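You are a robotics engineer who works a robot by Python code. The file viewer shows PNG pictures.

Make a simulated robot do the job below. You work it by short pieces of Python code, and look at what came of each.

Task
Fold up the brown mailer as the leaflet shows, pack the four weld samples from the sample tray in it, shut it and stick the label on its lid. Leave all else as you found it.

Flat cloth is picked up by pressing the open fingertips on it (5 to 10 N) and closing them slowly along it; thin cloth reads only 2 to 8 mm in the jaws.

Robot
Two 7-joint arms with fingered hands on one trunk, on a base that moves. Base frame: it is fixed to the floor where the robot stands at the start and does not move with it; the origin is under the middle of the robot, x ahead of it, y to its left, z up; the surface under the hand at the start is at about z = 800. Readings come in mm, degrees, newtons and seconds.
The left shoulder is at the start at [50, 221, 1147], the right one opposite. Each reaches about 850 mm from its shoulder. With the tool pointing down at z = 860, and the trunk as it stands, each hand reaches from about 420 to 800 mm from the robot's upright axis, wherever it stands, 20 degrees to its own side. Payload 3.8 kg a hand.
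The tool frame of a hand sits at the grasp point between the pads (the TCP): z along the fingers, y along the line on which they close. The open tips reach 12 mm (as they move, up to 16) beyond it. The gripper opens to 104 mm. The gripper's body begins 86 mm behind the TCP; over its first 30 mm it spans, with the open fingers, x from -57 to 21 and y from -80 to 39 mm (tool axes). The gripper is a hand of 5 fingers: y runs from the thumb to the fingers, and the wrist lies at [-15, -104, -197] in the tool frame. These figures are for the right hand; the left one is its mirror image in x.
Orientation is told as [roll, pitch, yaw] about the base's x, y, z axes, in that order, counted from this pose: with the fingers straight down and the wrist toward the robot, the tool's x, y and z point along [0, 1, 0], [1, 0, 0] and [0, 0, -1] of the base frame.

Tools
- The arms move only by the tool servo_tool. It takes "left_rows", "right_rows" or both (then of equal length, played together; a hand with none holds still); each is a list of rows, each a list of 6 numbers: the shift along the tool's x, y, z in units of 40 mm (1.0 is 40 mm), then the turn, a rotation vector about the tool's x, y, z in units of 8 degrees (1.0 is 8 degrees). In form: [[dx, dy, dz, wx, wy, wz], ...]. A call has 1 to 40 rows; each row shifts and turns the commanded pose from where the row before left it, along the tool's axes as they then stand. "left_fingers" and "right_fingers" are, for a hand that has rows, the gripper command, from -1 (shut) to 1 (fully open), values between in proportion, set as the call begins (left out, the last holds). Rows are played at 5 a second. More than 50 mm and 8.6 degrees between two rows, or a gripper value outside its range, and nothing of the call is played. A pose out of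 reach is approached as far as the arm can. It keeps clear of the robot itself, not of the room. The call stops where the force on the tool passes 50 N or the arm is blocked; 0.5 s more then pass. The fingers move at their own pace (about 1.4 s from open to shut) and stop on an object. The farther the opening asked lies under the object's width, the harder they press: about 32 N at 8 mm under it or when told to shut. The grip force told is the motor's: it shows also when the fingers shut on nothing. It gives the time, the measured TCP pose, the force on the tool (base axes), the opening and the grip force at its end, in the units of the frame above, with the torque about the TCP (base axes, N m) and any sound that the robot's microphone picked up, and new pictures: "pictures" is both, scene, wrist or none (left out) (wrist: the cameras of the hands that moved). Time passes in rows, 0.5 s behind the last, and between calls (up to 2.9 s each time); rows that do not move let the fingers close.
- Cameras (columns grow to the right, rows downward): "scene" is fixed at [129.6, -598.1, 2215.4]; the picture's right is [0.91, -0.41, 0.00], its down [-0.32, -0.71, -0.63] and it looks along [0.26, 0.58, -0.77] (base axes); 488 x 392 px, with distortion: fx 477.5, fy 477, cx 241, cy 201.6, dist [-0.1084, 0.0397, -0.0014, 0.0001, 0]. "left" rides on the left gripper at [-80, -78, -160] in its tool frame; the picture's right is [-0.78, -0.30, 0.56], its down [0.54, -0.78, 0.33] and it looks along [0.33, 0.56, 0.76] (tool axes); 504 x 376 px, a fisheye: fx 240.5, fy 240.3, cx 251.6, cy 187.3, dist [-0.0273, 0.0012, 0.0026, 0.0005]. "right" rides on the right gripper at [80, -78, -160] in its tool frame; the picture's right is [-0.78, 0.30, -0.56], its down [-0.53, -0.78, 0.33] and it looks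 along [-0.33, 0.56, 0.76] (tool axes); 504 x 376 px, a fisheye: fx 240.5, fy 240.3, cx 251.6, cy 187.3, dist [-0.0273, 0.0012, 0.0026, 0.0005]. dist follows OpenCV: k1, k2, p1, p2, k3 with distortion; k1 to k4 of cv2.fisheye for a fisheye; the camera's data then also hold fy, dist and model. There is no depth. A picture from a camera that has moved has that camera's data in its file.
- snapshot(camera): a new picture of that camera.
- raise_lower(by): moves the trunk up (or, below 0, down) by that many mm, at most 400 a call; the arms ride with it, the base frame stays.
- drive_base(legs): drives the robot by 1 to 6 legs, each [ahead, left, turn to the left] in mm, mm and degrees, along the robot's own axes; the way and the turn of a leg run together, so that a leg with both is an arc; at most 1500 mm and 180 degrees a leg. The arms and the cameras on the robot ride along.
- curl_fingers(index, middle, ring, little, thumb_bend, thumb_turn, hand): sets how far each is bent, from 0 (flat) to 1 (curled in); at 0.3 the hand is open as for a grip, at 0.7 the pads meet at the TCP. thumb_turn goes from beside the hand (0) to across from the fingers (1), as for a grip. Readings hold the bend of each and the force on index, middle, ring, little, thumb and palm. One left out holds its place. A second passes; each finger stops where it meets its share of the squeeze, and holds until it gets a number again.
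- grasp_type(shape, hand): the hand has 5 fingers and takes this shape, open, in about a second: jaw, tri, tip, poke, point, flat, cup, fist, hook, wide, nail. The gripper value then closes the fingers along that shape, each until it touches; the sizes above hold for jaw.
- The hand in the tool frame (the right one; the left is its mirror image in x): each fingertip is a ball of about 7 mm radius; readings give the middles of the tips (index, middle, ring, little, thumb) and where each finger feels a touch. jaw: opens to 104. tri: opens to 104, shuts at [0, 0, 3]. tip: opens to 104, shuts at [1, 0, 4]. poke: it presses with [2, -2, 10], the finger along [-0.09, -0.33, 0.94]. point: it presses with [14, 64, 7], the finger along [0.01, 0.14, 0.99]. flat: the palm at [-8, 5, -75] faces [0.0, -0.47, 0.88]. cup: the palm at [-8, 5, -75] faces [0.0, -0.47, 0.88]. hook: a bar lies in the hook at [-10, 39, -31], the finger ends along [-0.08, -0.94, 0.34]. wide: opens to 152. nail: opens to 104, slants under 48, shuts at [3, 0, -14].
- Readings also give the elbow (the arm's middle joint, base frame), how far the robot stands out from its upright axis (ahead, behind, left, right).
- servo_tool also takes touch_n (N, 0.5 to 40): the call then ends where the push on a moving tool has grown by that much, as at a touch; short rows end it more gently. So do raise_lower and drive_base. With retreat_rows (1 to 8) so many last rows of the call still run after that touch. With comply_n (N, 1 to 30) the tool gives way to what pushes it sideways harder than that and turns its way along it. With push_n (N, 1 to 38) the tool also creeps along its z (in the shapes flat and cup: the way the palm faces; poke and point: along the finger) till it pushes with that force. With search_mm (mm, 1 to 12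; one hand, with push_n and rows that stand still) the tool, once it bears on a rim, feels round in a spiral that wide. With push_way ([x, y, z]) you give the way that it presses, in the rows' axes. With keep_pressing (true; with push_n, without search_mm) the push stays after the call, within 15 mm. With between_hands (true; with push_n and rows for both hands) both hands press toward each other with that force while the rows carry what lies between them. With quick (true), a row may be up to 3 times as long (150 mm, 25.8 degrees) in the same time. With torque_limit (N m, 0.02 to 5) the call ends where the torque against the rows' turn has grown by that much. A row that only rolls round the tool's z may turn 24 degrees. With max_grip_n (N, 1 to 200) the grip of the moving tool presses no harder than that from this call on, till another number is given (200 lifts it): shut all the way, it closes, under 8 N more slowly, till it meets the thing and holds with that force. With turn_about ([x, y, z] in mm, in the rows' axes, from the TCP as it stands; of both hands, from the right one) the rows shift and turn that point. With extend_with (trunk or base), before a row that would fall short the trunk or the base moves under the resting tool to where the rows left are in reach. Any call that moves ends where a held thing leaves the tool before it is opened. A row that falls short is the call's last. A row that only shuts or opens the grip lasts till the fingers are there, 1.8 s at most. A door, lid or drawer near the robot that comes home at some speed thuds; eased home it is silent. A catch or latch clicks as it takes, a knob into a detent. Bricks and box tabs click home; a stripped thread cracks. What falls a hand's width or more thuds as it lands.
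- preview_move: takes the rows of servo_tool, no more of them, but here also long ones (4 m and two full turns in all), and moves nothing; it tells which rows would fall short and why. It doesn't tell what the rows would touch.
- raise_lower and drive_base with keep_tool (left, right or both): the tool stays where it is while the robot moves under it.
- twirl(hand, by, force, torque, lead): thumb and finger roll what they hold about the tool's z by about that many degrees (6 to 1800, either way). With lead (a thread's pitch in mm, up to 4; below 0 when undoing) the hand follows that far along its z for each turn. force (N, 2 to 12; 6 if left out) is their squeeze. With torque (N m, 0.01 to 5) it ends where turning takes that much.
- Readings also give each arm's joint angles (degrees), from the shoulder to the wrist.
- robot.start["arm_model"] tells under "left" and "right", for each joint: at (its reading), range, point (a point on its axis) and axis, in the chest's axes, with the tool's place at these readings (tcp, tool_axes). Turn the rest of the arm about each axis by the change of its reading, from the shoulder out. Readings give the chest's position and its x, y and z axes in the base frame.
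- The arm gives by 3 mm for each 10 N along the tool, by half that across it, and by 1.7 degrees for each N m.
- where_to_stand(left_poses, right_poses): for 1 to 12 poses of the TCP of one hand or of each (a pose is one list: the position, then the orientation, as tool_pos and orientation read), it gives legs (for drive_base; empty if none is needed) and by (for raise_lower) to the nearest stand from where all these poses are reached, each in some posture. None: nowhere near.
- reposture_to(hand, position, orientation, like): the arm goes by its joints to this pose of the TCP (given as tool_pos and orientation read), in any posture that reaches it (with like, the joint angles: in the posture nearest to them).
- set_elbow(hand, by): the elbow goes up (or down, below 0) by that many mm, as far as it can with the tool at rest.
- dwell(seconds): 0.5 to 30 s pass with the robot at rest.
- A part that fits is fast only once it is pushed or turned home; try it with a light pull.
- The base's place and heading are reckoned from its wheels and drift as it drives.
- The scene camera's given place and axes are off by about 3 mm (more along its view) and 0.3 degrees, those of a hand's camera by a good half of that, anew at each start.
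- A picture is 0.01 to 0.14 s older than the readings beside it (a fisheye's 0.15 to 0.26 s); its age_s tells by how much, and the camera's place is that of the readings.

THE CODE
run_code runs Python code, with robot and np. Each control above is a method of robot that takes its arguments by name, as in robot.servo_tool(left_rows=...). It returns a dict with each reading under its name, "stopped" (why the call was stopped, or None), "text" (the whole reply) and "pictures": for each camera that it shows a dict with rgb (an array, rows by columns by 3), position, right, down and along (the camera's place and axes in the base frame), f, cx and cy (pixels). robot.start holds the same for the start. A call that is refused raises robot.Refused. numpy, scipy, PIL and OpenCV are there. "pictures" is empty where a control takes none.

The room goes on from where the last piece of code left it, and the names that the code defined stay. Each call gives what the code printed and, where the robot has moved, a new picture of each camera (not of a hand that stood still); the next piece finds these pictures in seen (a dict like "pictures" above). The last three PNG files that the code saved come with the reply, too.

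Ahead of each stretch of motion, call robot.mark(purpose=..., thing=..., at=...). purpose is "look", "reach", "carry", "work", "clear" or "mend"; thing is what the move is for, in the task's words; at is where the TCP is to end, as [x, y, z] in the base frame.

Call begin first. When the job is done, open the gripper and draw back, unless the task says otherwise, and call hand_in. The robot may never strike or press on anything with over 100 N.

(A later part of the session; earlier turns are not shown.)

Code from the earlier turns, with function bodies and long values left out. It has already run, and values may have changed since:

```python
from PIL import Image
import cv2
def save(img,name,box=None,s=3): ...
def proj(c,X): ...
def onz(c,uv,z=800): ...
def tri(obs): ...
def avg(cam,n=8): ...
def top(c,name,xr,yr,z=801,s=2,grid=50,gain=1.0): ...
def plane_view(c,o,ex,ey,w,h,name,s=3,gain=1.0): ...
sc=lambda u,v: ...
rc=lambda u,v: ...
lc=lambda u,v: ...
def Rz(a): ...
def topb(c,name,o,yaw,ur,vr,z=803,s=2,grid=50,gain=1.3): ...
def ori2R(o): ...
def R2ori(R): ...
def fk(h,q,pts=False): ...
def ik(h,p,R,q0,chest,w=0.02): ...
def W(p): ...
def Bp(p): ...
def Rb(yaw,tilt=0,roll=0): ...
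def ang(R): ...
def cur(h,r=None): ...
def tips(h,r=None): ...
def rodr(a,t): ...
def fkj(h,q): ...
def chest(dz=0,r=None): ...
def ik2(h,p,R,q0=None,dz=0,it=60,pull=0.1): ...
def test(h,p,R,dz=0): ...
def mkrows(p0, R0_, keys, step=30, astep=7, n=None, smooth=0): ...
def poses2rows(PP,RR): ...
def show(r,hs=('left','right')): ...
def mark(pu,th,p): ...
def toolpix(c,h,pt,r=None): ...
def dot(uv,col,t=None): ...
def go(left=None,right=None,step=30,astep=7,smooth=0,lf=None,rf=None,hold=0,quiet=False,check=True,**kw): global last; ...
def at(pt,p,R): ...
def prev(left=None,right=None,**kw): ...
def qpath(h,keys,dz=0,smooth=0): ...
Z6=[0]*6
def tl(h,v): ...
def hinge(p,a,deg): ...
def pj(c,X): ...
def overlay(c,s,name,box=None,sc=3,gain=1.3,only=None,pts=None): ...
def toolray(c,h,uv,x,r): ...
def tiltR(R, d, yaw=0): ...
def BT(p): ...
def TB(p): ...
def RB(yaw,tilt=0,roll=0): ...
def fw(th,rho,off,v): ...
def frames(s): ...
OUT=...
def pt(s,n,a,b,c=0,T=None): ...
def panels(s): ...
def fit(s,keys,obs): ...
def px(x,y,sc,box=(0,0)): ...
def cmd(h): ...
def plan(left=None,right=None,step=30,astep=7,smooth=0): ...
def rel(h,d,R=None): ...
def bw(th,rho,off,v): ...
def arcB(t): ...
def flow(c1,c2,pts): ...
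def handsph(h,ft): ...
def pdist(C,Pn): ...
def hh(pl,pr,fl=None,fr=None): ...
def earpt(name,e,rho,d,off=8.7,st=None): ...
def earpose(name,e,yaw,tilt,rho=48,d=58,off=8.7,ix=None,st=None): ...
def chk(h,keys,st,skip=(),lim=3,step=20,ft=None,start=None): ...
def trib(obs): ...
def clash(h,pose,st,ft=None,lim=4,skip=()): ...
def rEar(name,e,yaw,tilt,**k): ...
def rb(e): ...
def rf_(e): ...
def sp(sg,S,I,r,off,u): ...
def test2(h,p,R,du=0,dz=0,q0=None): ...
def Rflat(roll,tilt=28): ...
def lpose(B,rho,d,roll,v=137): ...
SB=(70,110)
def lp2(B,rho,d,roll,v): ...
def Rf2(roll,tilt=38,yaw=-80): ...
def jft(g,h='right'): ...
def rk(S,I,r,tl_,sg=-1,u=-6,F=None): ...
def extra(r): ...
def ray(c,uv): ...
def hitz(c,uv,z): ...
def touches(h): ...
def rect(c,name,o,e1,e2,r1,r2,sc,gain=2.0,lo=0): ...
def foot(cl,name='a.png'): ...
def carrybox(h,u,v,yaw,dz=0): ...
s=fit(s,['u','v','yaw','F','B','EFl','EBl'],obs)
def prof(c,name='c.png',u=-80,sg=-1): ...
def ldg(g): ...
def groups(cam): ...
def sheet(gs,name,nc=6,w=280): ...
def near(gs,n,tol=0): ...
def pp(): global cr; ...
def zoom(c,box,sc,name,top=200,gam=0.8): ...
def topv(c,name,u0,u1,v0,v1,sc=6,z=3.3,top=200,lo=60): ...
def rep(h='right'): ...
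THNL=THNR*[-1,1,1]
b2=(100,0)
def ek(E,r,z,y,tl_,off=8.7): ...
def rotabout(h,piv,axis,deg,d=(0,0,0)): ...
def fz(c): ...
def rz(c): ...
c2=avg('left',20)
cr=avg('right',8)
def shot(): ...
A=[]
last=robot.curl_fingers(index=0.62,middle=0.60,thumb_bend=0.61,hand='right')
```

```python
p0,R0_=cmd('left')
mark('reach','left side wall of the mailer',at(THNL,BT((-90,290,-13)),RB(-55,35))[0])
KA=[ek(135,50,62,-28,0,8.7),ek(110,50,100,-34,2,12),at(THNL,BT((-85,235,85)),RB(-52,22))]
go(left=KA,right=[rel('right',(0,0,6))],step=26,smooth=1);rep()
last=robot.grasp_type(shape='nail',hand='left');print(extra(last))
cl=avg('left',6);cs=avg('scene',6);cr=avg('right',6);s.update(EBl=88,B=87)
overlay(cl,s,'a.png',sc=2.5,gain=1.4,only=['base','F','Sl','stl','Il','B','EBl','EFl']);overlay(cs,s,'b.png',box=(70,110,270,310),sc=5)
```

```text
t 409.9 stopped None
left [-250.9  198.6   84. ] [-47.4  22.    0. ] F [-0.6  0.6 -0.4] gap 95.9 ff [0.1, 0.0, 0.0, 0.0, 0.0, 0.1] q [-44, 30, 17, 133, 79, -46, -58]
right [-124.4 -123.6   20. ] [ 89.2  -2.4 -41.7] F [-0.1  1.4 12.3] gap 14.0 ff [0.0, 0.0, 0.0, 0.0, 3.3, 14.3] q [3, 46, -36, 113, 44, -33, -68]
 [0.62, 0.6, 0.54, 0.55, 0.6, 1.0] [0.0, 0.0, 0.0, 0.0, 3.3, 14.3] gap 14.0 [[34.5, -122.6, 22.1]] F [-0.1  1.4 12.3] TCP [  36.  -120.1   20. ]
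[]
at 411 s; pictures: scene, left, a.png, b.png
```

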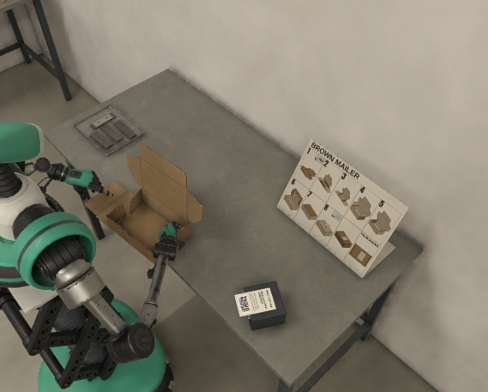

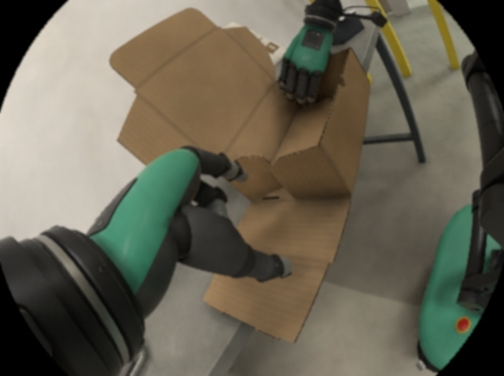

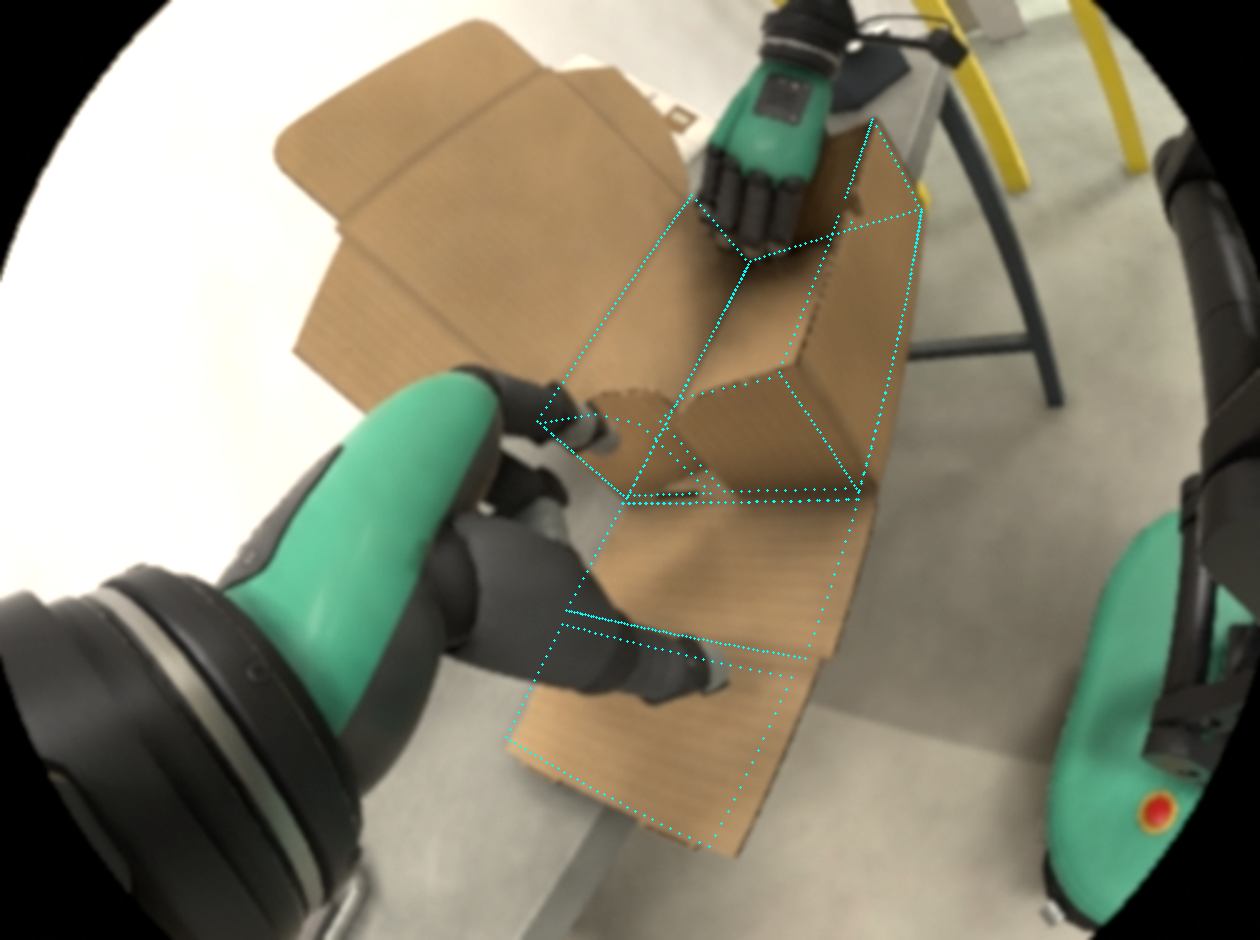

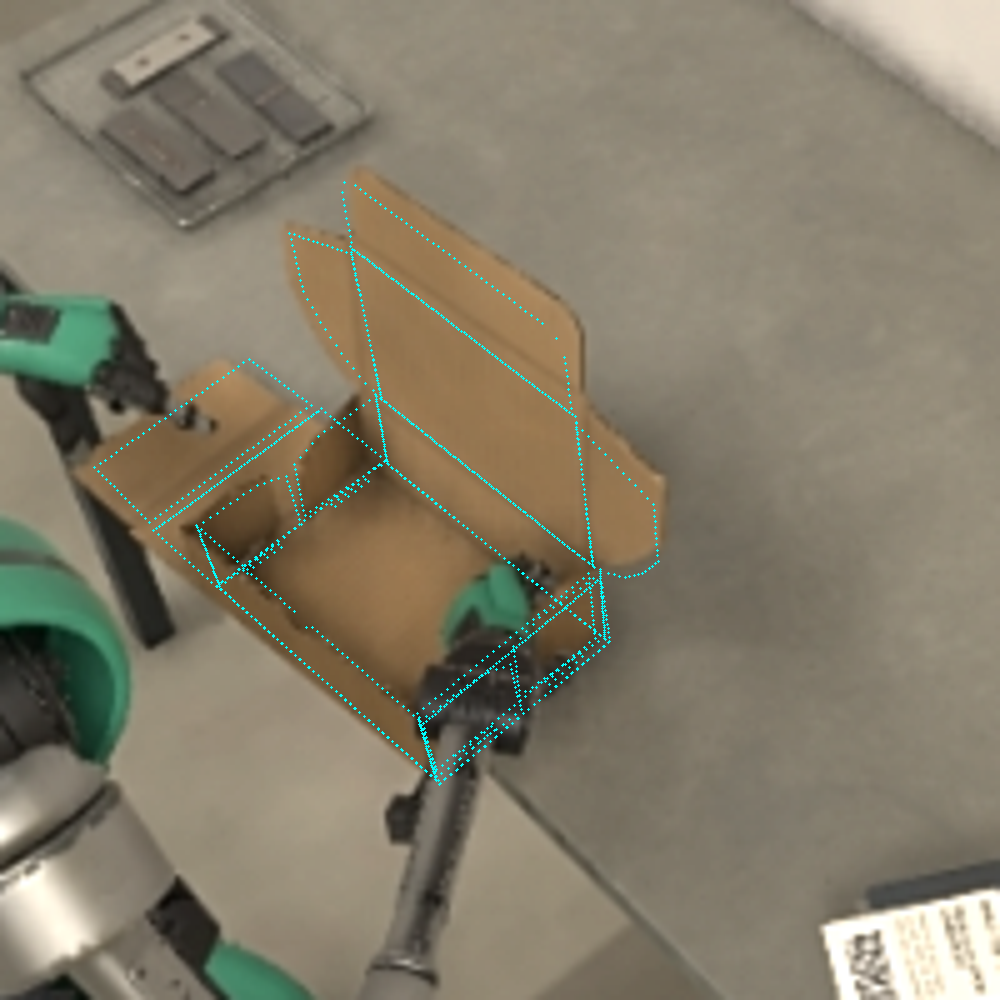

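```python
cl=avg('left',16)
zoom(cl,(200,130,360,215),9,'a.png',top=170)
overlay(cr,s,'b.png',box=(100,0,400,280),sc=4,gain=1.5,only=['base','F','Sr','B']);print(OUT['EBl'])
```

```text
[(84, 121), (84, 199), (142, 199), (154, 175), (157, 121)]
at 411 s; pictures: a.png, b.png
```

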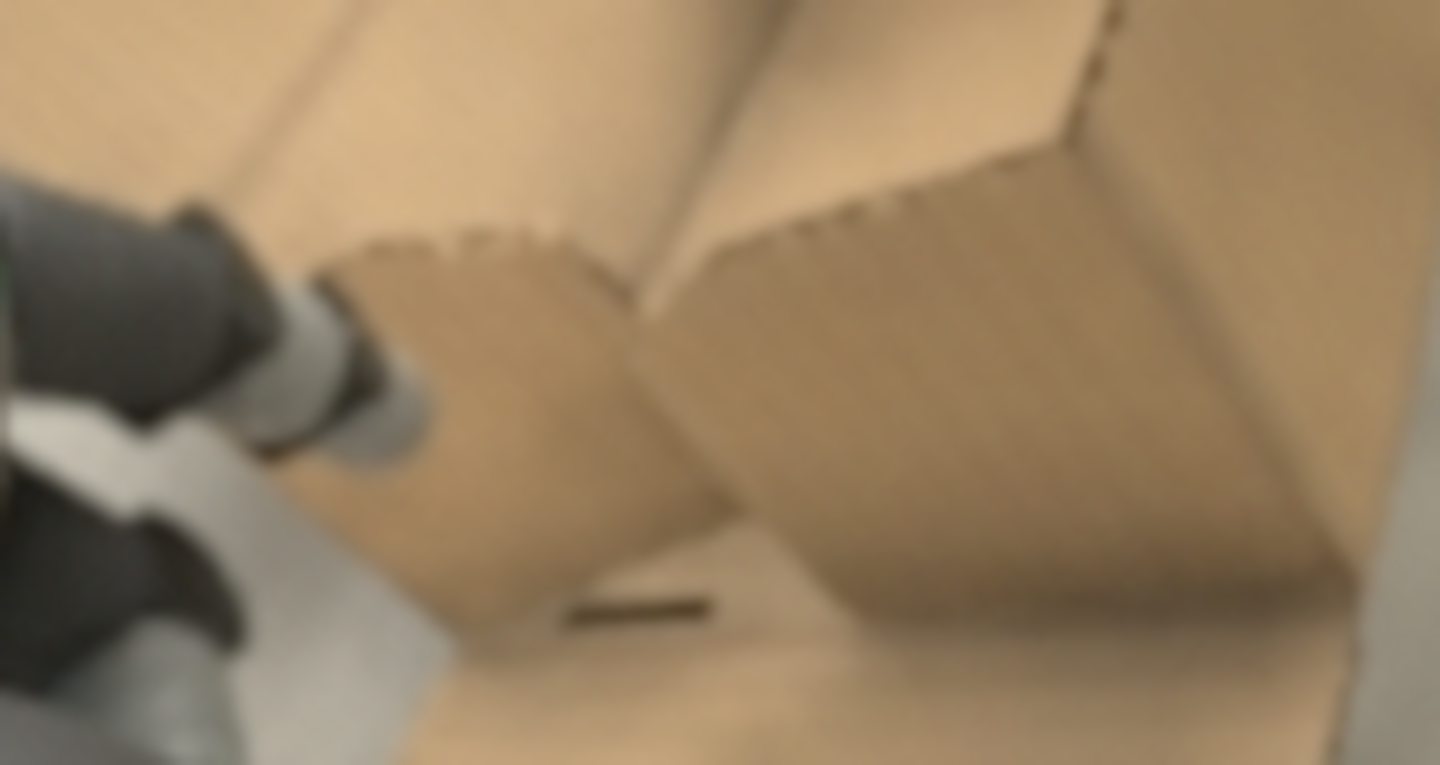

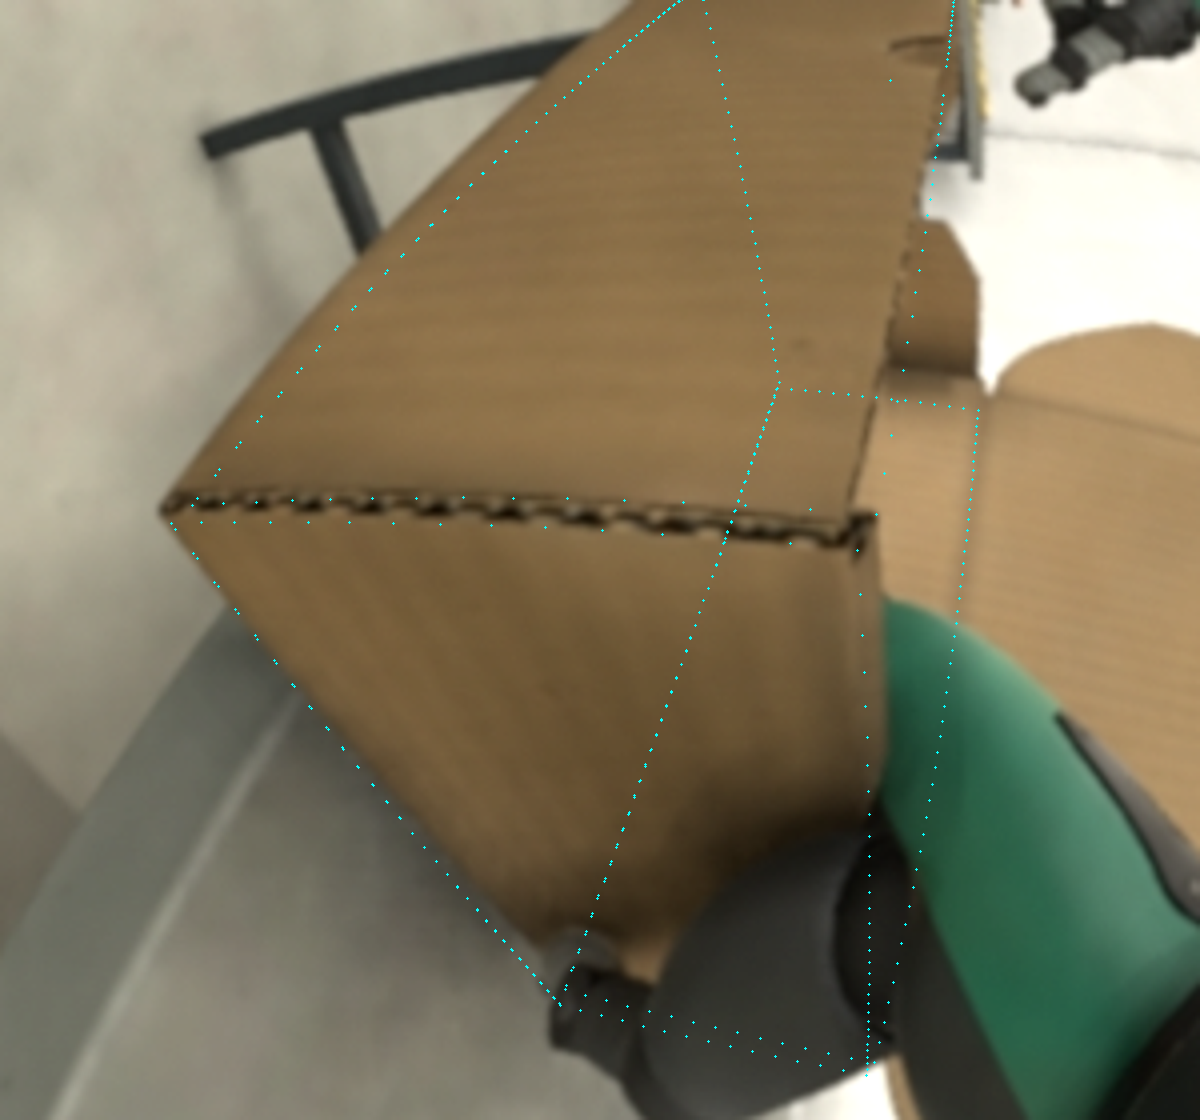

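```python
b3=(200,130)
obs=[(cl,px(1358,580,9,b3),('base',-82,123,0)),(cl,px(1068,145,9,b3),('F',-157.5,121,0)),(cl,px(712,608,9,b3),('base',26.3,118.4,1.5)),(cl,px(565,620,9,b3),('base',58.7,118.4,1.5)),
(cl,px(835,658,2.5),('Sl',-81,202,1.5)),(cl,px(737,857,2.5),('Il',-76,283,1.5)),(cl,px(505,748,2.5),('Il',76,283,1.5)),(cl,px(872,120,2.5),('F',-157.5,-124,0)),(cl,px(293,351,2.5),('Dl',287,184,0)),
(cl,px(565,238,9,b3),('EBl',154,175,0)),(cl,px(640,300,9,b3),('EBl',142,199,0)),(cl,px(715,250,9,b3),('EFl',-154,175,0)),(cl,px(860,622,9,b3),('EFl',-84,199,0)),
(cr,px(160,510,4,b2),('base',-82,-126,-1)),(cr,px(845,525,4,b2),('F',-157.5,-124,0)),(cr,px(988,395,4,b2),('B',160,115,0)),(cs,px(288,220,5,SB),('Dl',287,184,0)),(cs,px(667,480,5,SB),('Dr',287,-184,0))]
t=fit(s,['u','v','yaw','pitch','roll','z','B','F','EBl','EFl','Sl'],obs)
overlay(cl,t,'a.png',sc=2.5,gain=1.4,only=['base','F','Sl','stl','Il','B','EBl','EFl','Dl','L'])
```

```text
{'u': -177.6, 'v': -3.3, 'yaw': 6.8, 'pitch': -1.3, 'roll': 0.8, 'z': -0.4, 'B': 89.9, 'F': 88.6, 'EBl': 104.8, 'EFl': 89.3, 'Sl': 1.5} res [1.5, 2.3, 1.9, -0.7, 1.6, 1.7, 1.5, 1.7, -2.7, -0.6, -0.7, -1.1, 2.1, 0.4, 1.5, -0.2, 2.6, 0.6, -13.4, 2.4, -1.0, -5.2, -0.9, 0.2, -0.4, -0.6, -1.8, 0.2, 0.8, 1.2, -2.1, -4.0, -4.9, 5.1, -4.9, 6.1]
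at 411 s; pictures: a.png
```

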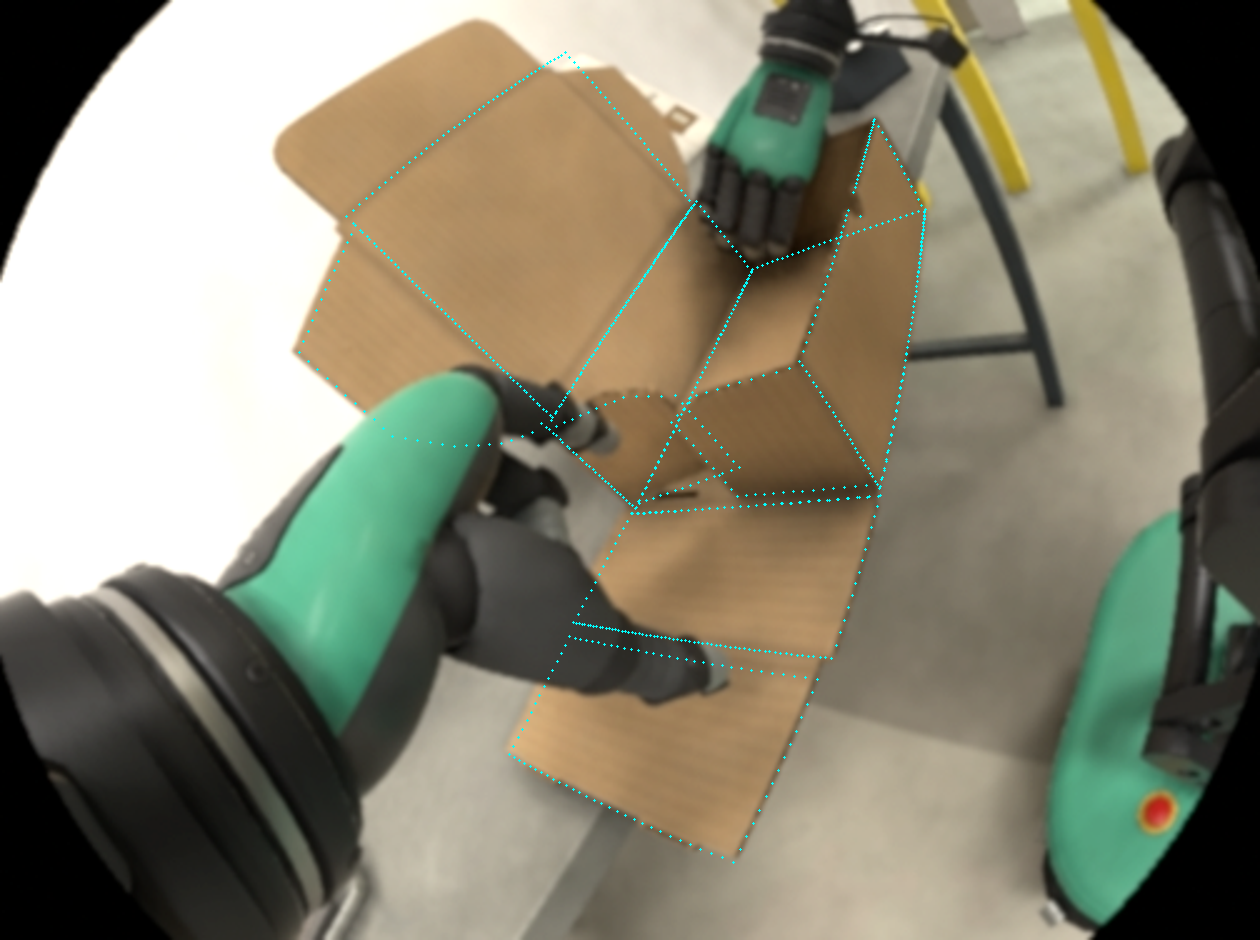

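```python
obs2=obs[:9]+[(cl,px(560,238,9,b3),('EBl',154,175,0))][:0]+[(cl,px(640,300,9,b3),('EBl',142,199,0)),(cl,px(455,648,9,b3),('base',82,123,0)),(cl,px(548,70,2.5),('L',318,-112,0)),(cl,px(345,220,2.5),('L',318,112,0))]+obs[11:]
t=fit(s,['u','v','yaw','pitch','roll','z','B','F','EBl','EFl','Sl','L','Dl','Dr'],obs2)
overlay(cl,t,'a.png',box=(180,100,380,240),sc=7,gain=1.4,only=['base','F','Sl','stl','Il','B','EBl','EFl','Dl','L']);overlay(cs,t,'b.png',box=(70,110,270,310),sc=5)
```

```text
{'u': -177.3, 'v': -3.6, 'yaw': 6.6, 'pitch': -0.3, 'roll': 1.0, 'z': 1.4, 'B': 91.0, 'F': 89.7, 'EBl': 97.9, 'EFl': 89.1, 'Sl': -0.0, 'L': -7.4, 'Dl': 1.4, 'Dr': -12.9} res [0.7, 2.0, 1.0, -1.2, 0.2, 0.4, 0.0, 0.2, -3.2, -0.2, -0.2, -1.0, 1.8, -0.1, 1.7, -0.2, -1.1, 1.7, -2.1, -0.8, 1.0, 0.8, 0.7, -2.6, -2.7, 1.6, -1.8, -0.2, -1.1, -0.9, -2.2, -0.3, 0.1, 1.1, 0.3, -4.5, -1.3, 2.2, 1.0, 0.8]
at 411 s; pictures: a.png, b.png
```

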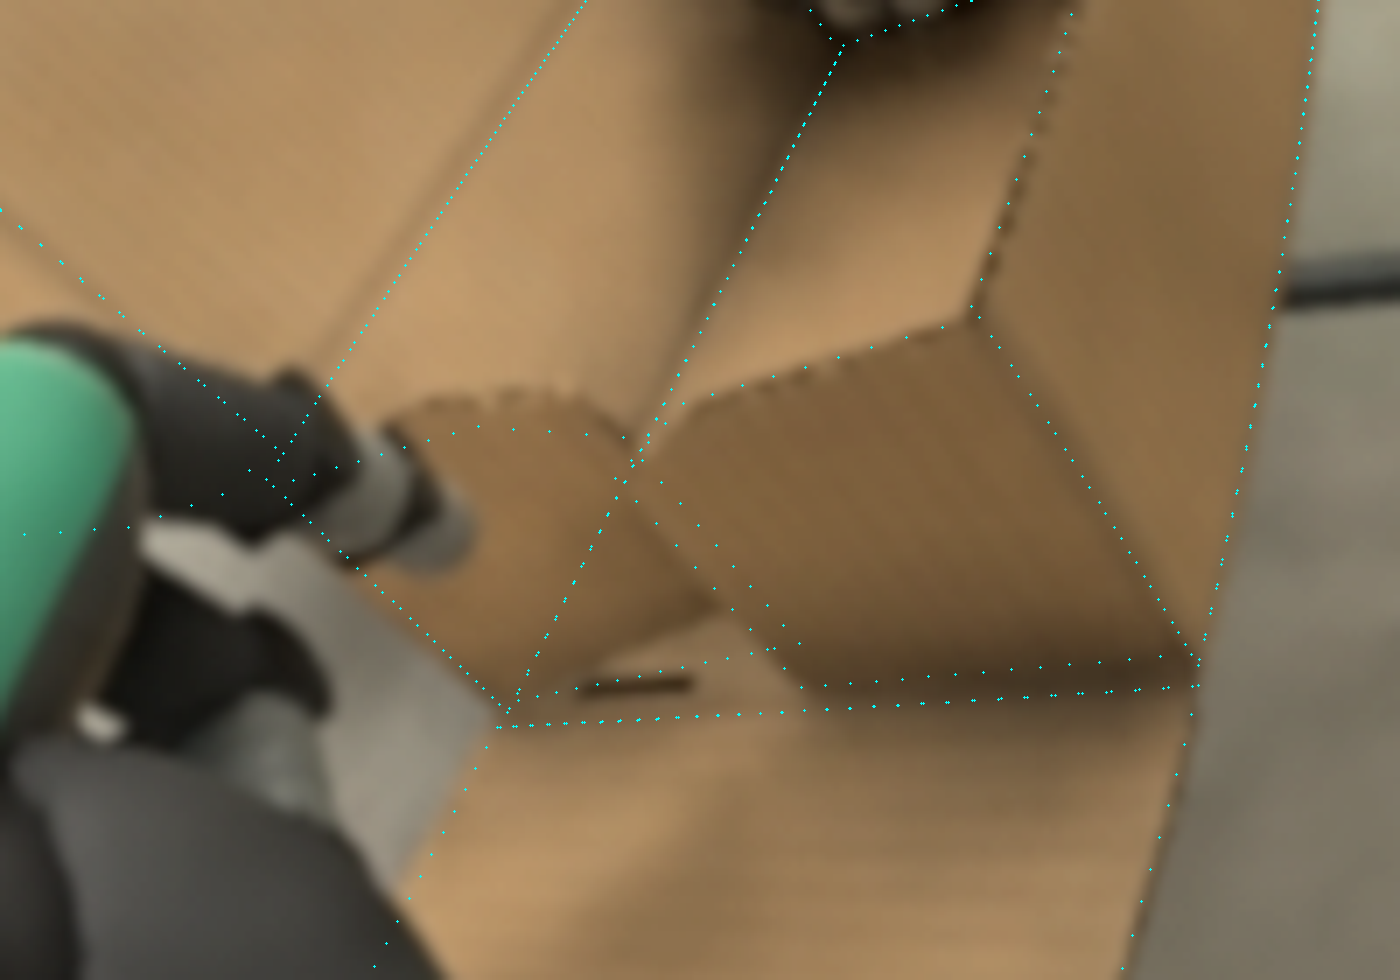

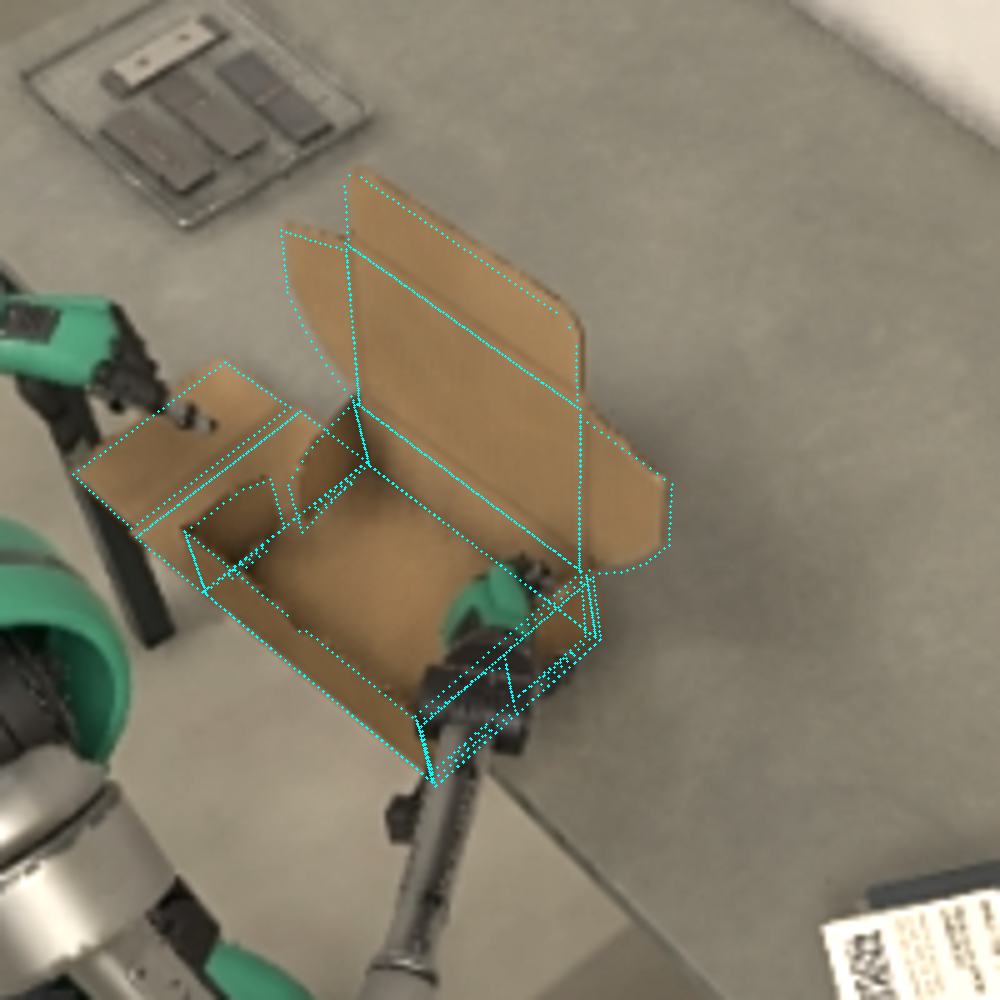

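```python
cs=avg('scene',30);cr=avg('right',10)
zoom(cs,(100,178,156,228),18,'a.png',top=150)
zoom(cr,(305,35,365,115),12,'b.png',top=190)
```

```text
at 411 s; pictures: a.png, b.png
```

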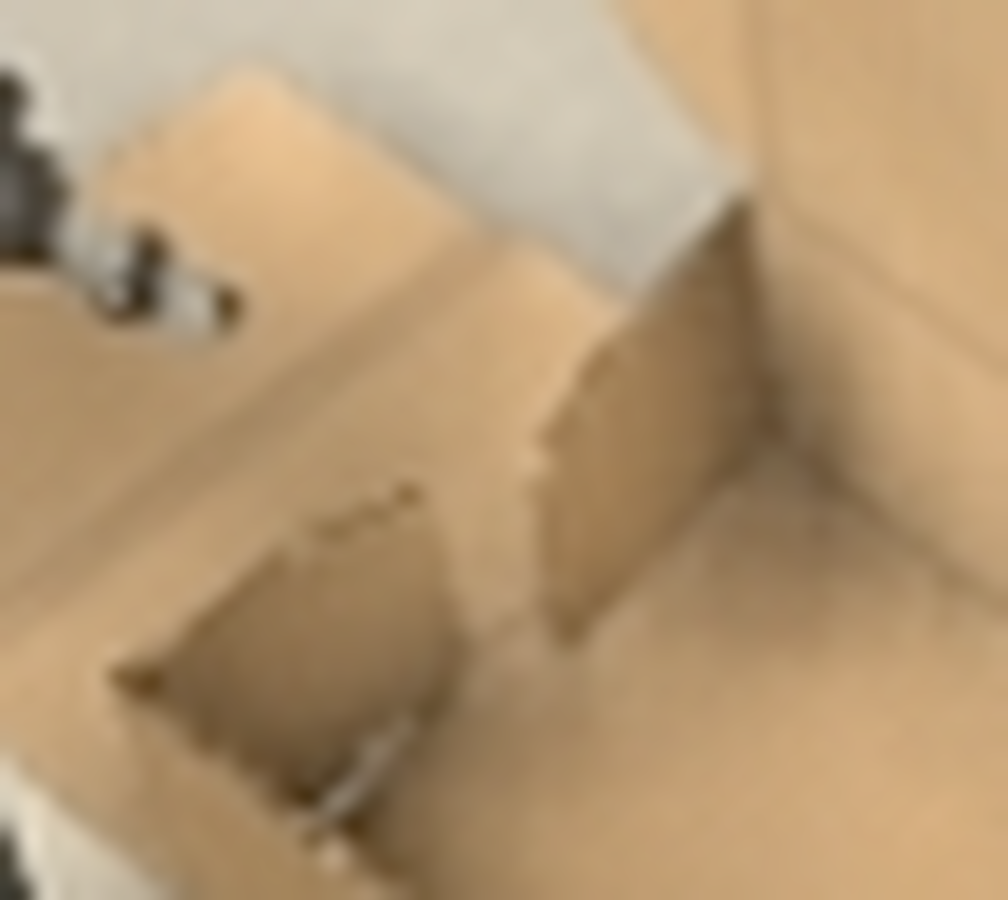

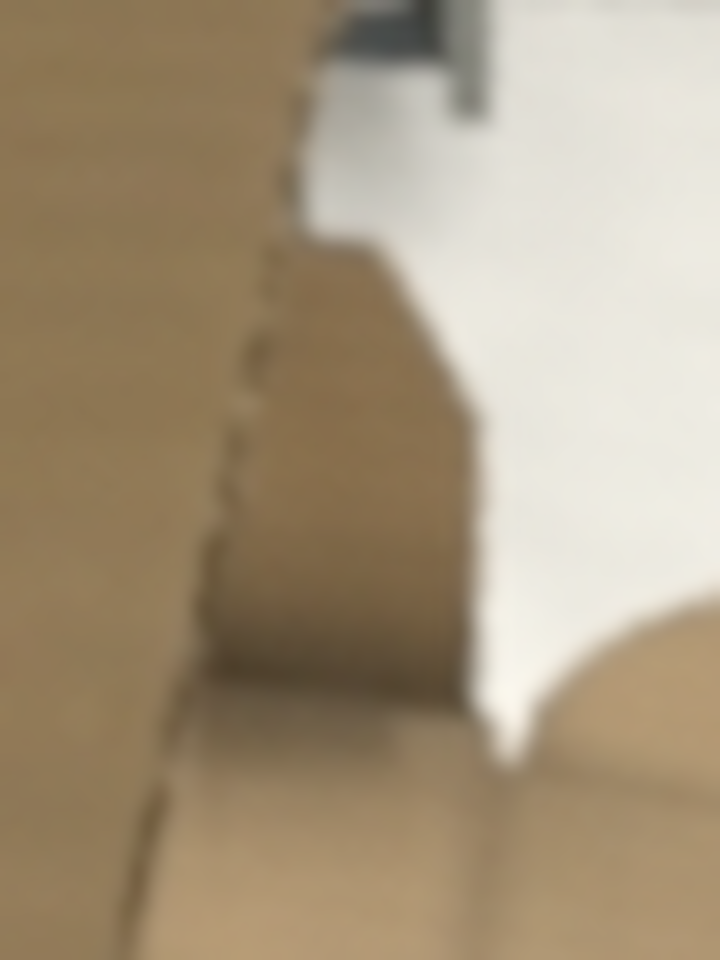

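```python
s.update(u=-177.3,v=-3.6,yaw=6.6,B=87,F=89,EBl=103,EFl=89,L=-3,Sl=0)
last=robot.servo_tool(right_rows=[Z6],max_grip_n=12)
last=robot.curl_fingers(index=0.68,middle=0.67,thumb_bend=0.63,hand='right');rep()
K1b=[at(THNL,BT((-100,285,30)),RB(-58,33)),at(THNL,BT((-92,294,-13)),RB(-59,35))]
go(left=K1b,step=18,lf=-0.2,hold=1);print(extra(last),np.round([TB(x) for x in tips('left')],1));rep()
cs=avg('scene');cl=avg('left');overlay(cl,s,'a.png',sc=2.5,gain=1.4,only=['base','F','Sl','stl','Il','EFl','EBl','B']);overlay(cs,s,'b.png',box=(70,110,270,310),sc=5)
```

```text
[0.69, 0.7, 0.54, 0.55, 0.59, 1.0] [0.0, 1.0, 0.0, 0.0, 1.7, 11.7] gap 19.7 [[51.0, -123.6, 26.2], [-26.9, -130.1, 80.6]] F [ 0.1  2.4 12.2] TCP [  39.6 -124.9   21.8]
t 414.2 stopped None
left [-283.6  253.7   -9.1] [-52.1  35.2   0.1] F [ 0.2 -0.5  0.2] gap 42.0 ff [0.0, 0.0, 0.1, 0.1, 0.0, 0.0] q [-39, 21, 20, 103, 111, -62, -105]
[] [[-69.2 254.8  17.8]
 [-84.7 298.8  27.6]
 [-74.4 312.6  32.5]
 [-66.3 322.6  36. ]
 [-93.3 295.  -14. ]]
 [0.68, 0.67, 0.54, 0.55, 0.58, 1.0] [0.0, 0.0, 0.0, 0.0, 1.5, 11.6] gap 21.9 [[-28.1, -130.1, 79.7]] F [-0.4  2.  11.6] TCP [  39.7 -125.    21.8]
at 414 s; pictures: scene, right, left, a.png, b.png
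```

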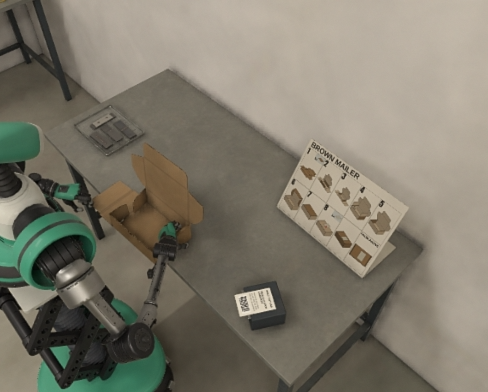

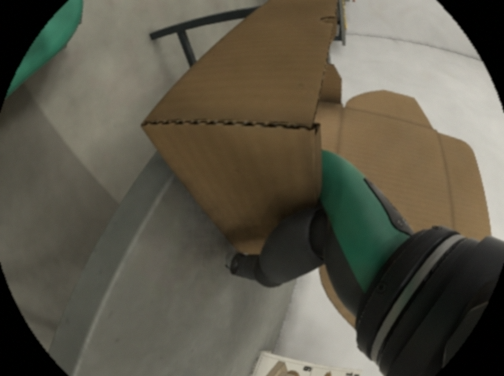

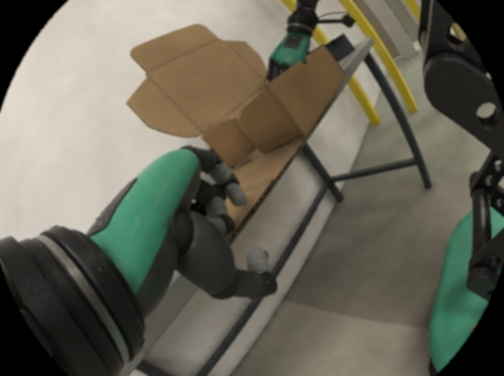

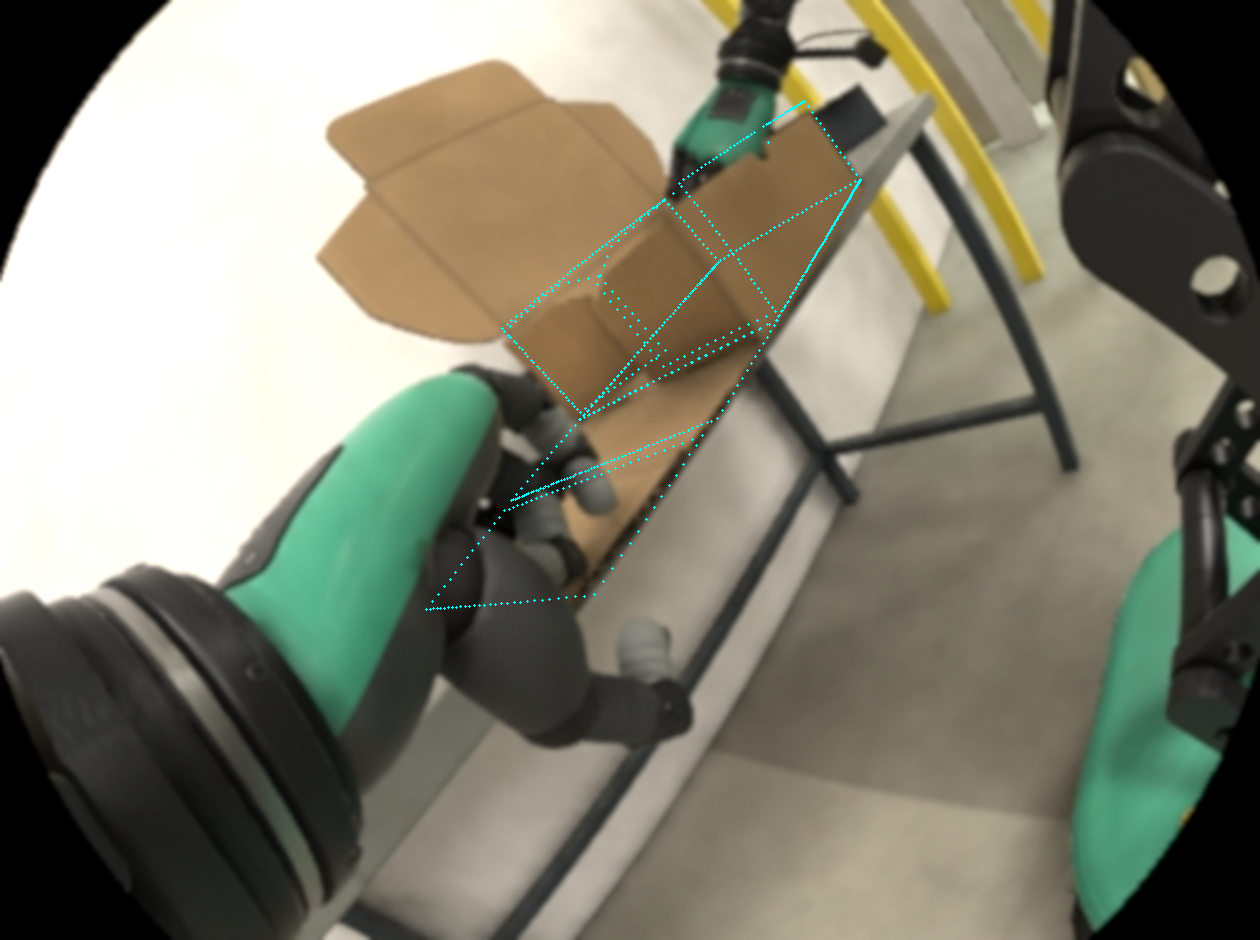

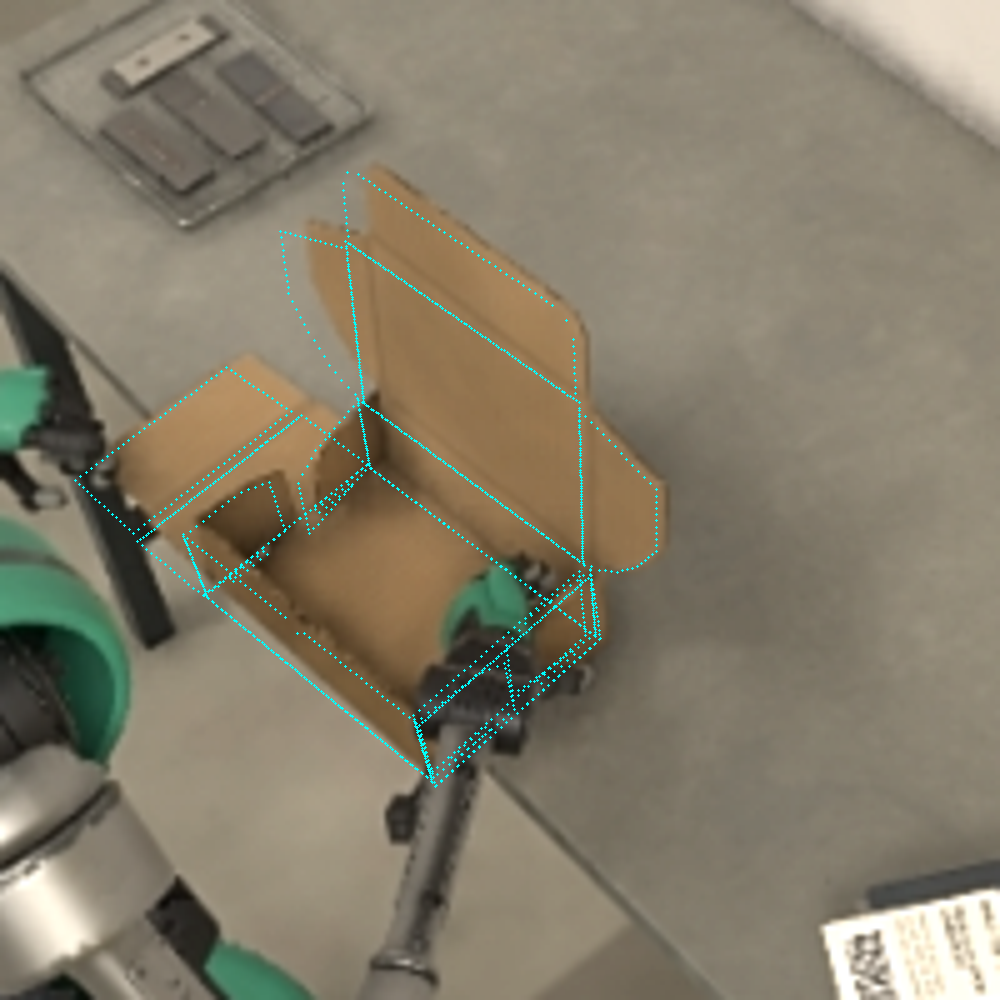

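```python
last=robot.servo_tool(right_rows=[Z6],max_grip_n=30)
last=robot.curl_fingers(index=0.69,middle=0.68,thumb_bend=0.68,hand='right');rep();print(last['right_fingertips'])
last=robot.dwell(seconds=0.5);rep()
cs=avg('scene');cl=avg('left');cr=avg('right');s.update(u=-168,v=-5,yaw=3.5)
overlay(cl,s,'a.png',box=(190,20,370,270),sc=5,gain=1.6,only=['base','F','Sl','stl','Il','B']);overlay(cs,s,'b.png',box=(70,110,270,310),sc=5)
overlay(cr,s,'c.png',box=(100,0,400,280),sc=4,gain=1.5,only=['base','F','Sr','B'])
```

```text
[0.67, 0.68, 0.54, 0.55, 0.68, 1.0] [2.5, 0.4, 0.0, 0.0, 10.5, 16.2] gap 6.5 [[38.4, -121.7, 13.0], [-24.7, -129.7, 76.1]] F [ 0.1  1.4 11.8] TCP [  38.9 -125.4   20.8]
[[4.8, 8.1, 5.3], [-10.8, 9.1, 2.8], [-26.7, 27.7, 0.3], [-42.5, 29.1, -11.6], [-0.4, -12.8, 3.8]]
 [0.68, 0.68, 0.54, 0.55, 0.68, 1.0] [2.2, 0.3, 0.0, 0.0, 10.6, 16.6] gap 6.7 [[39.0, -122.1, 13.3], [-25.3, -129.9, 76.9]] F [ 0.1  1.3 12. ] TCP [  39.1 -125.4   20.9]
at 416 s; pictures: scene, right, a.png, b.png, c.png
```

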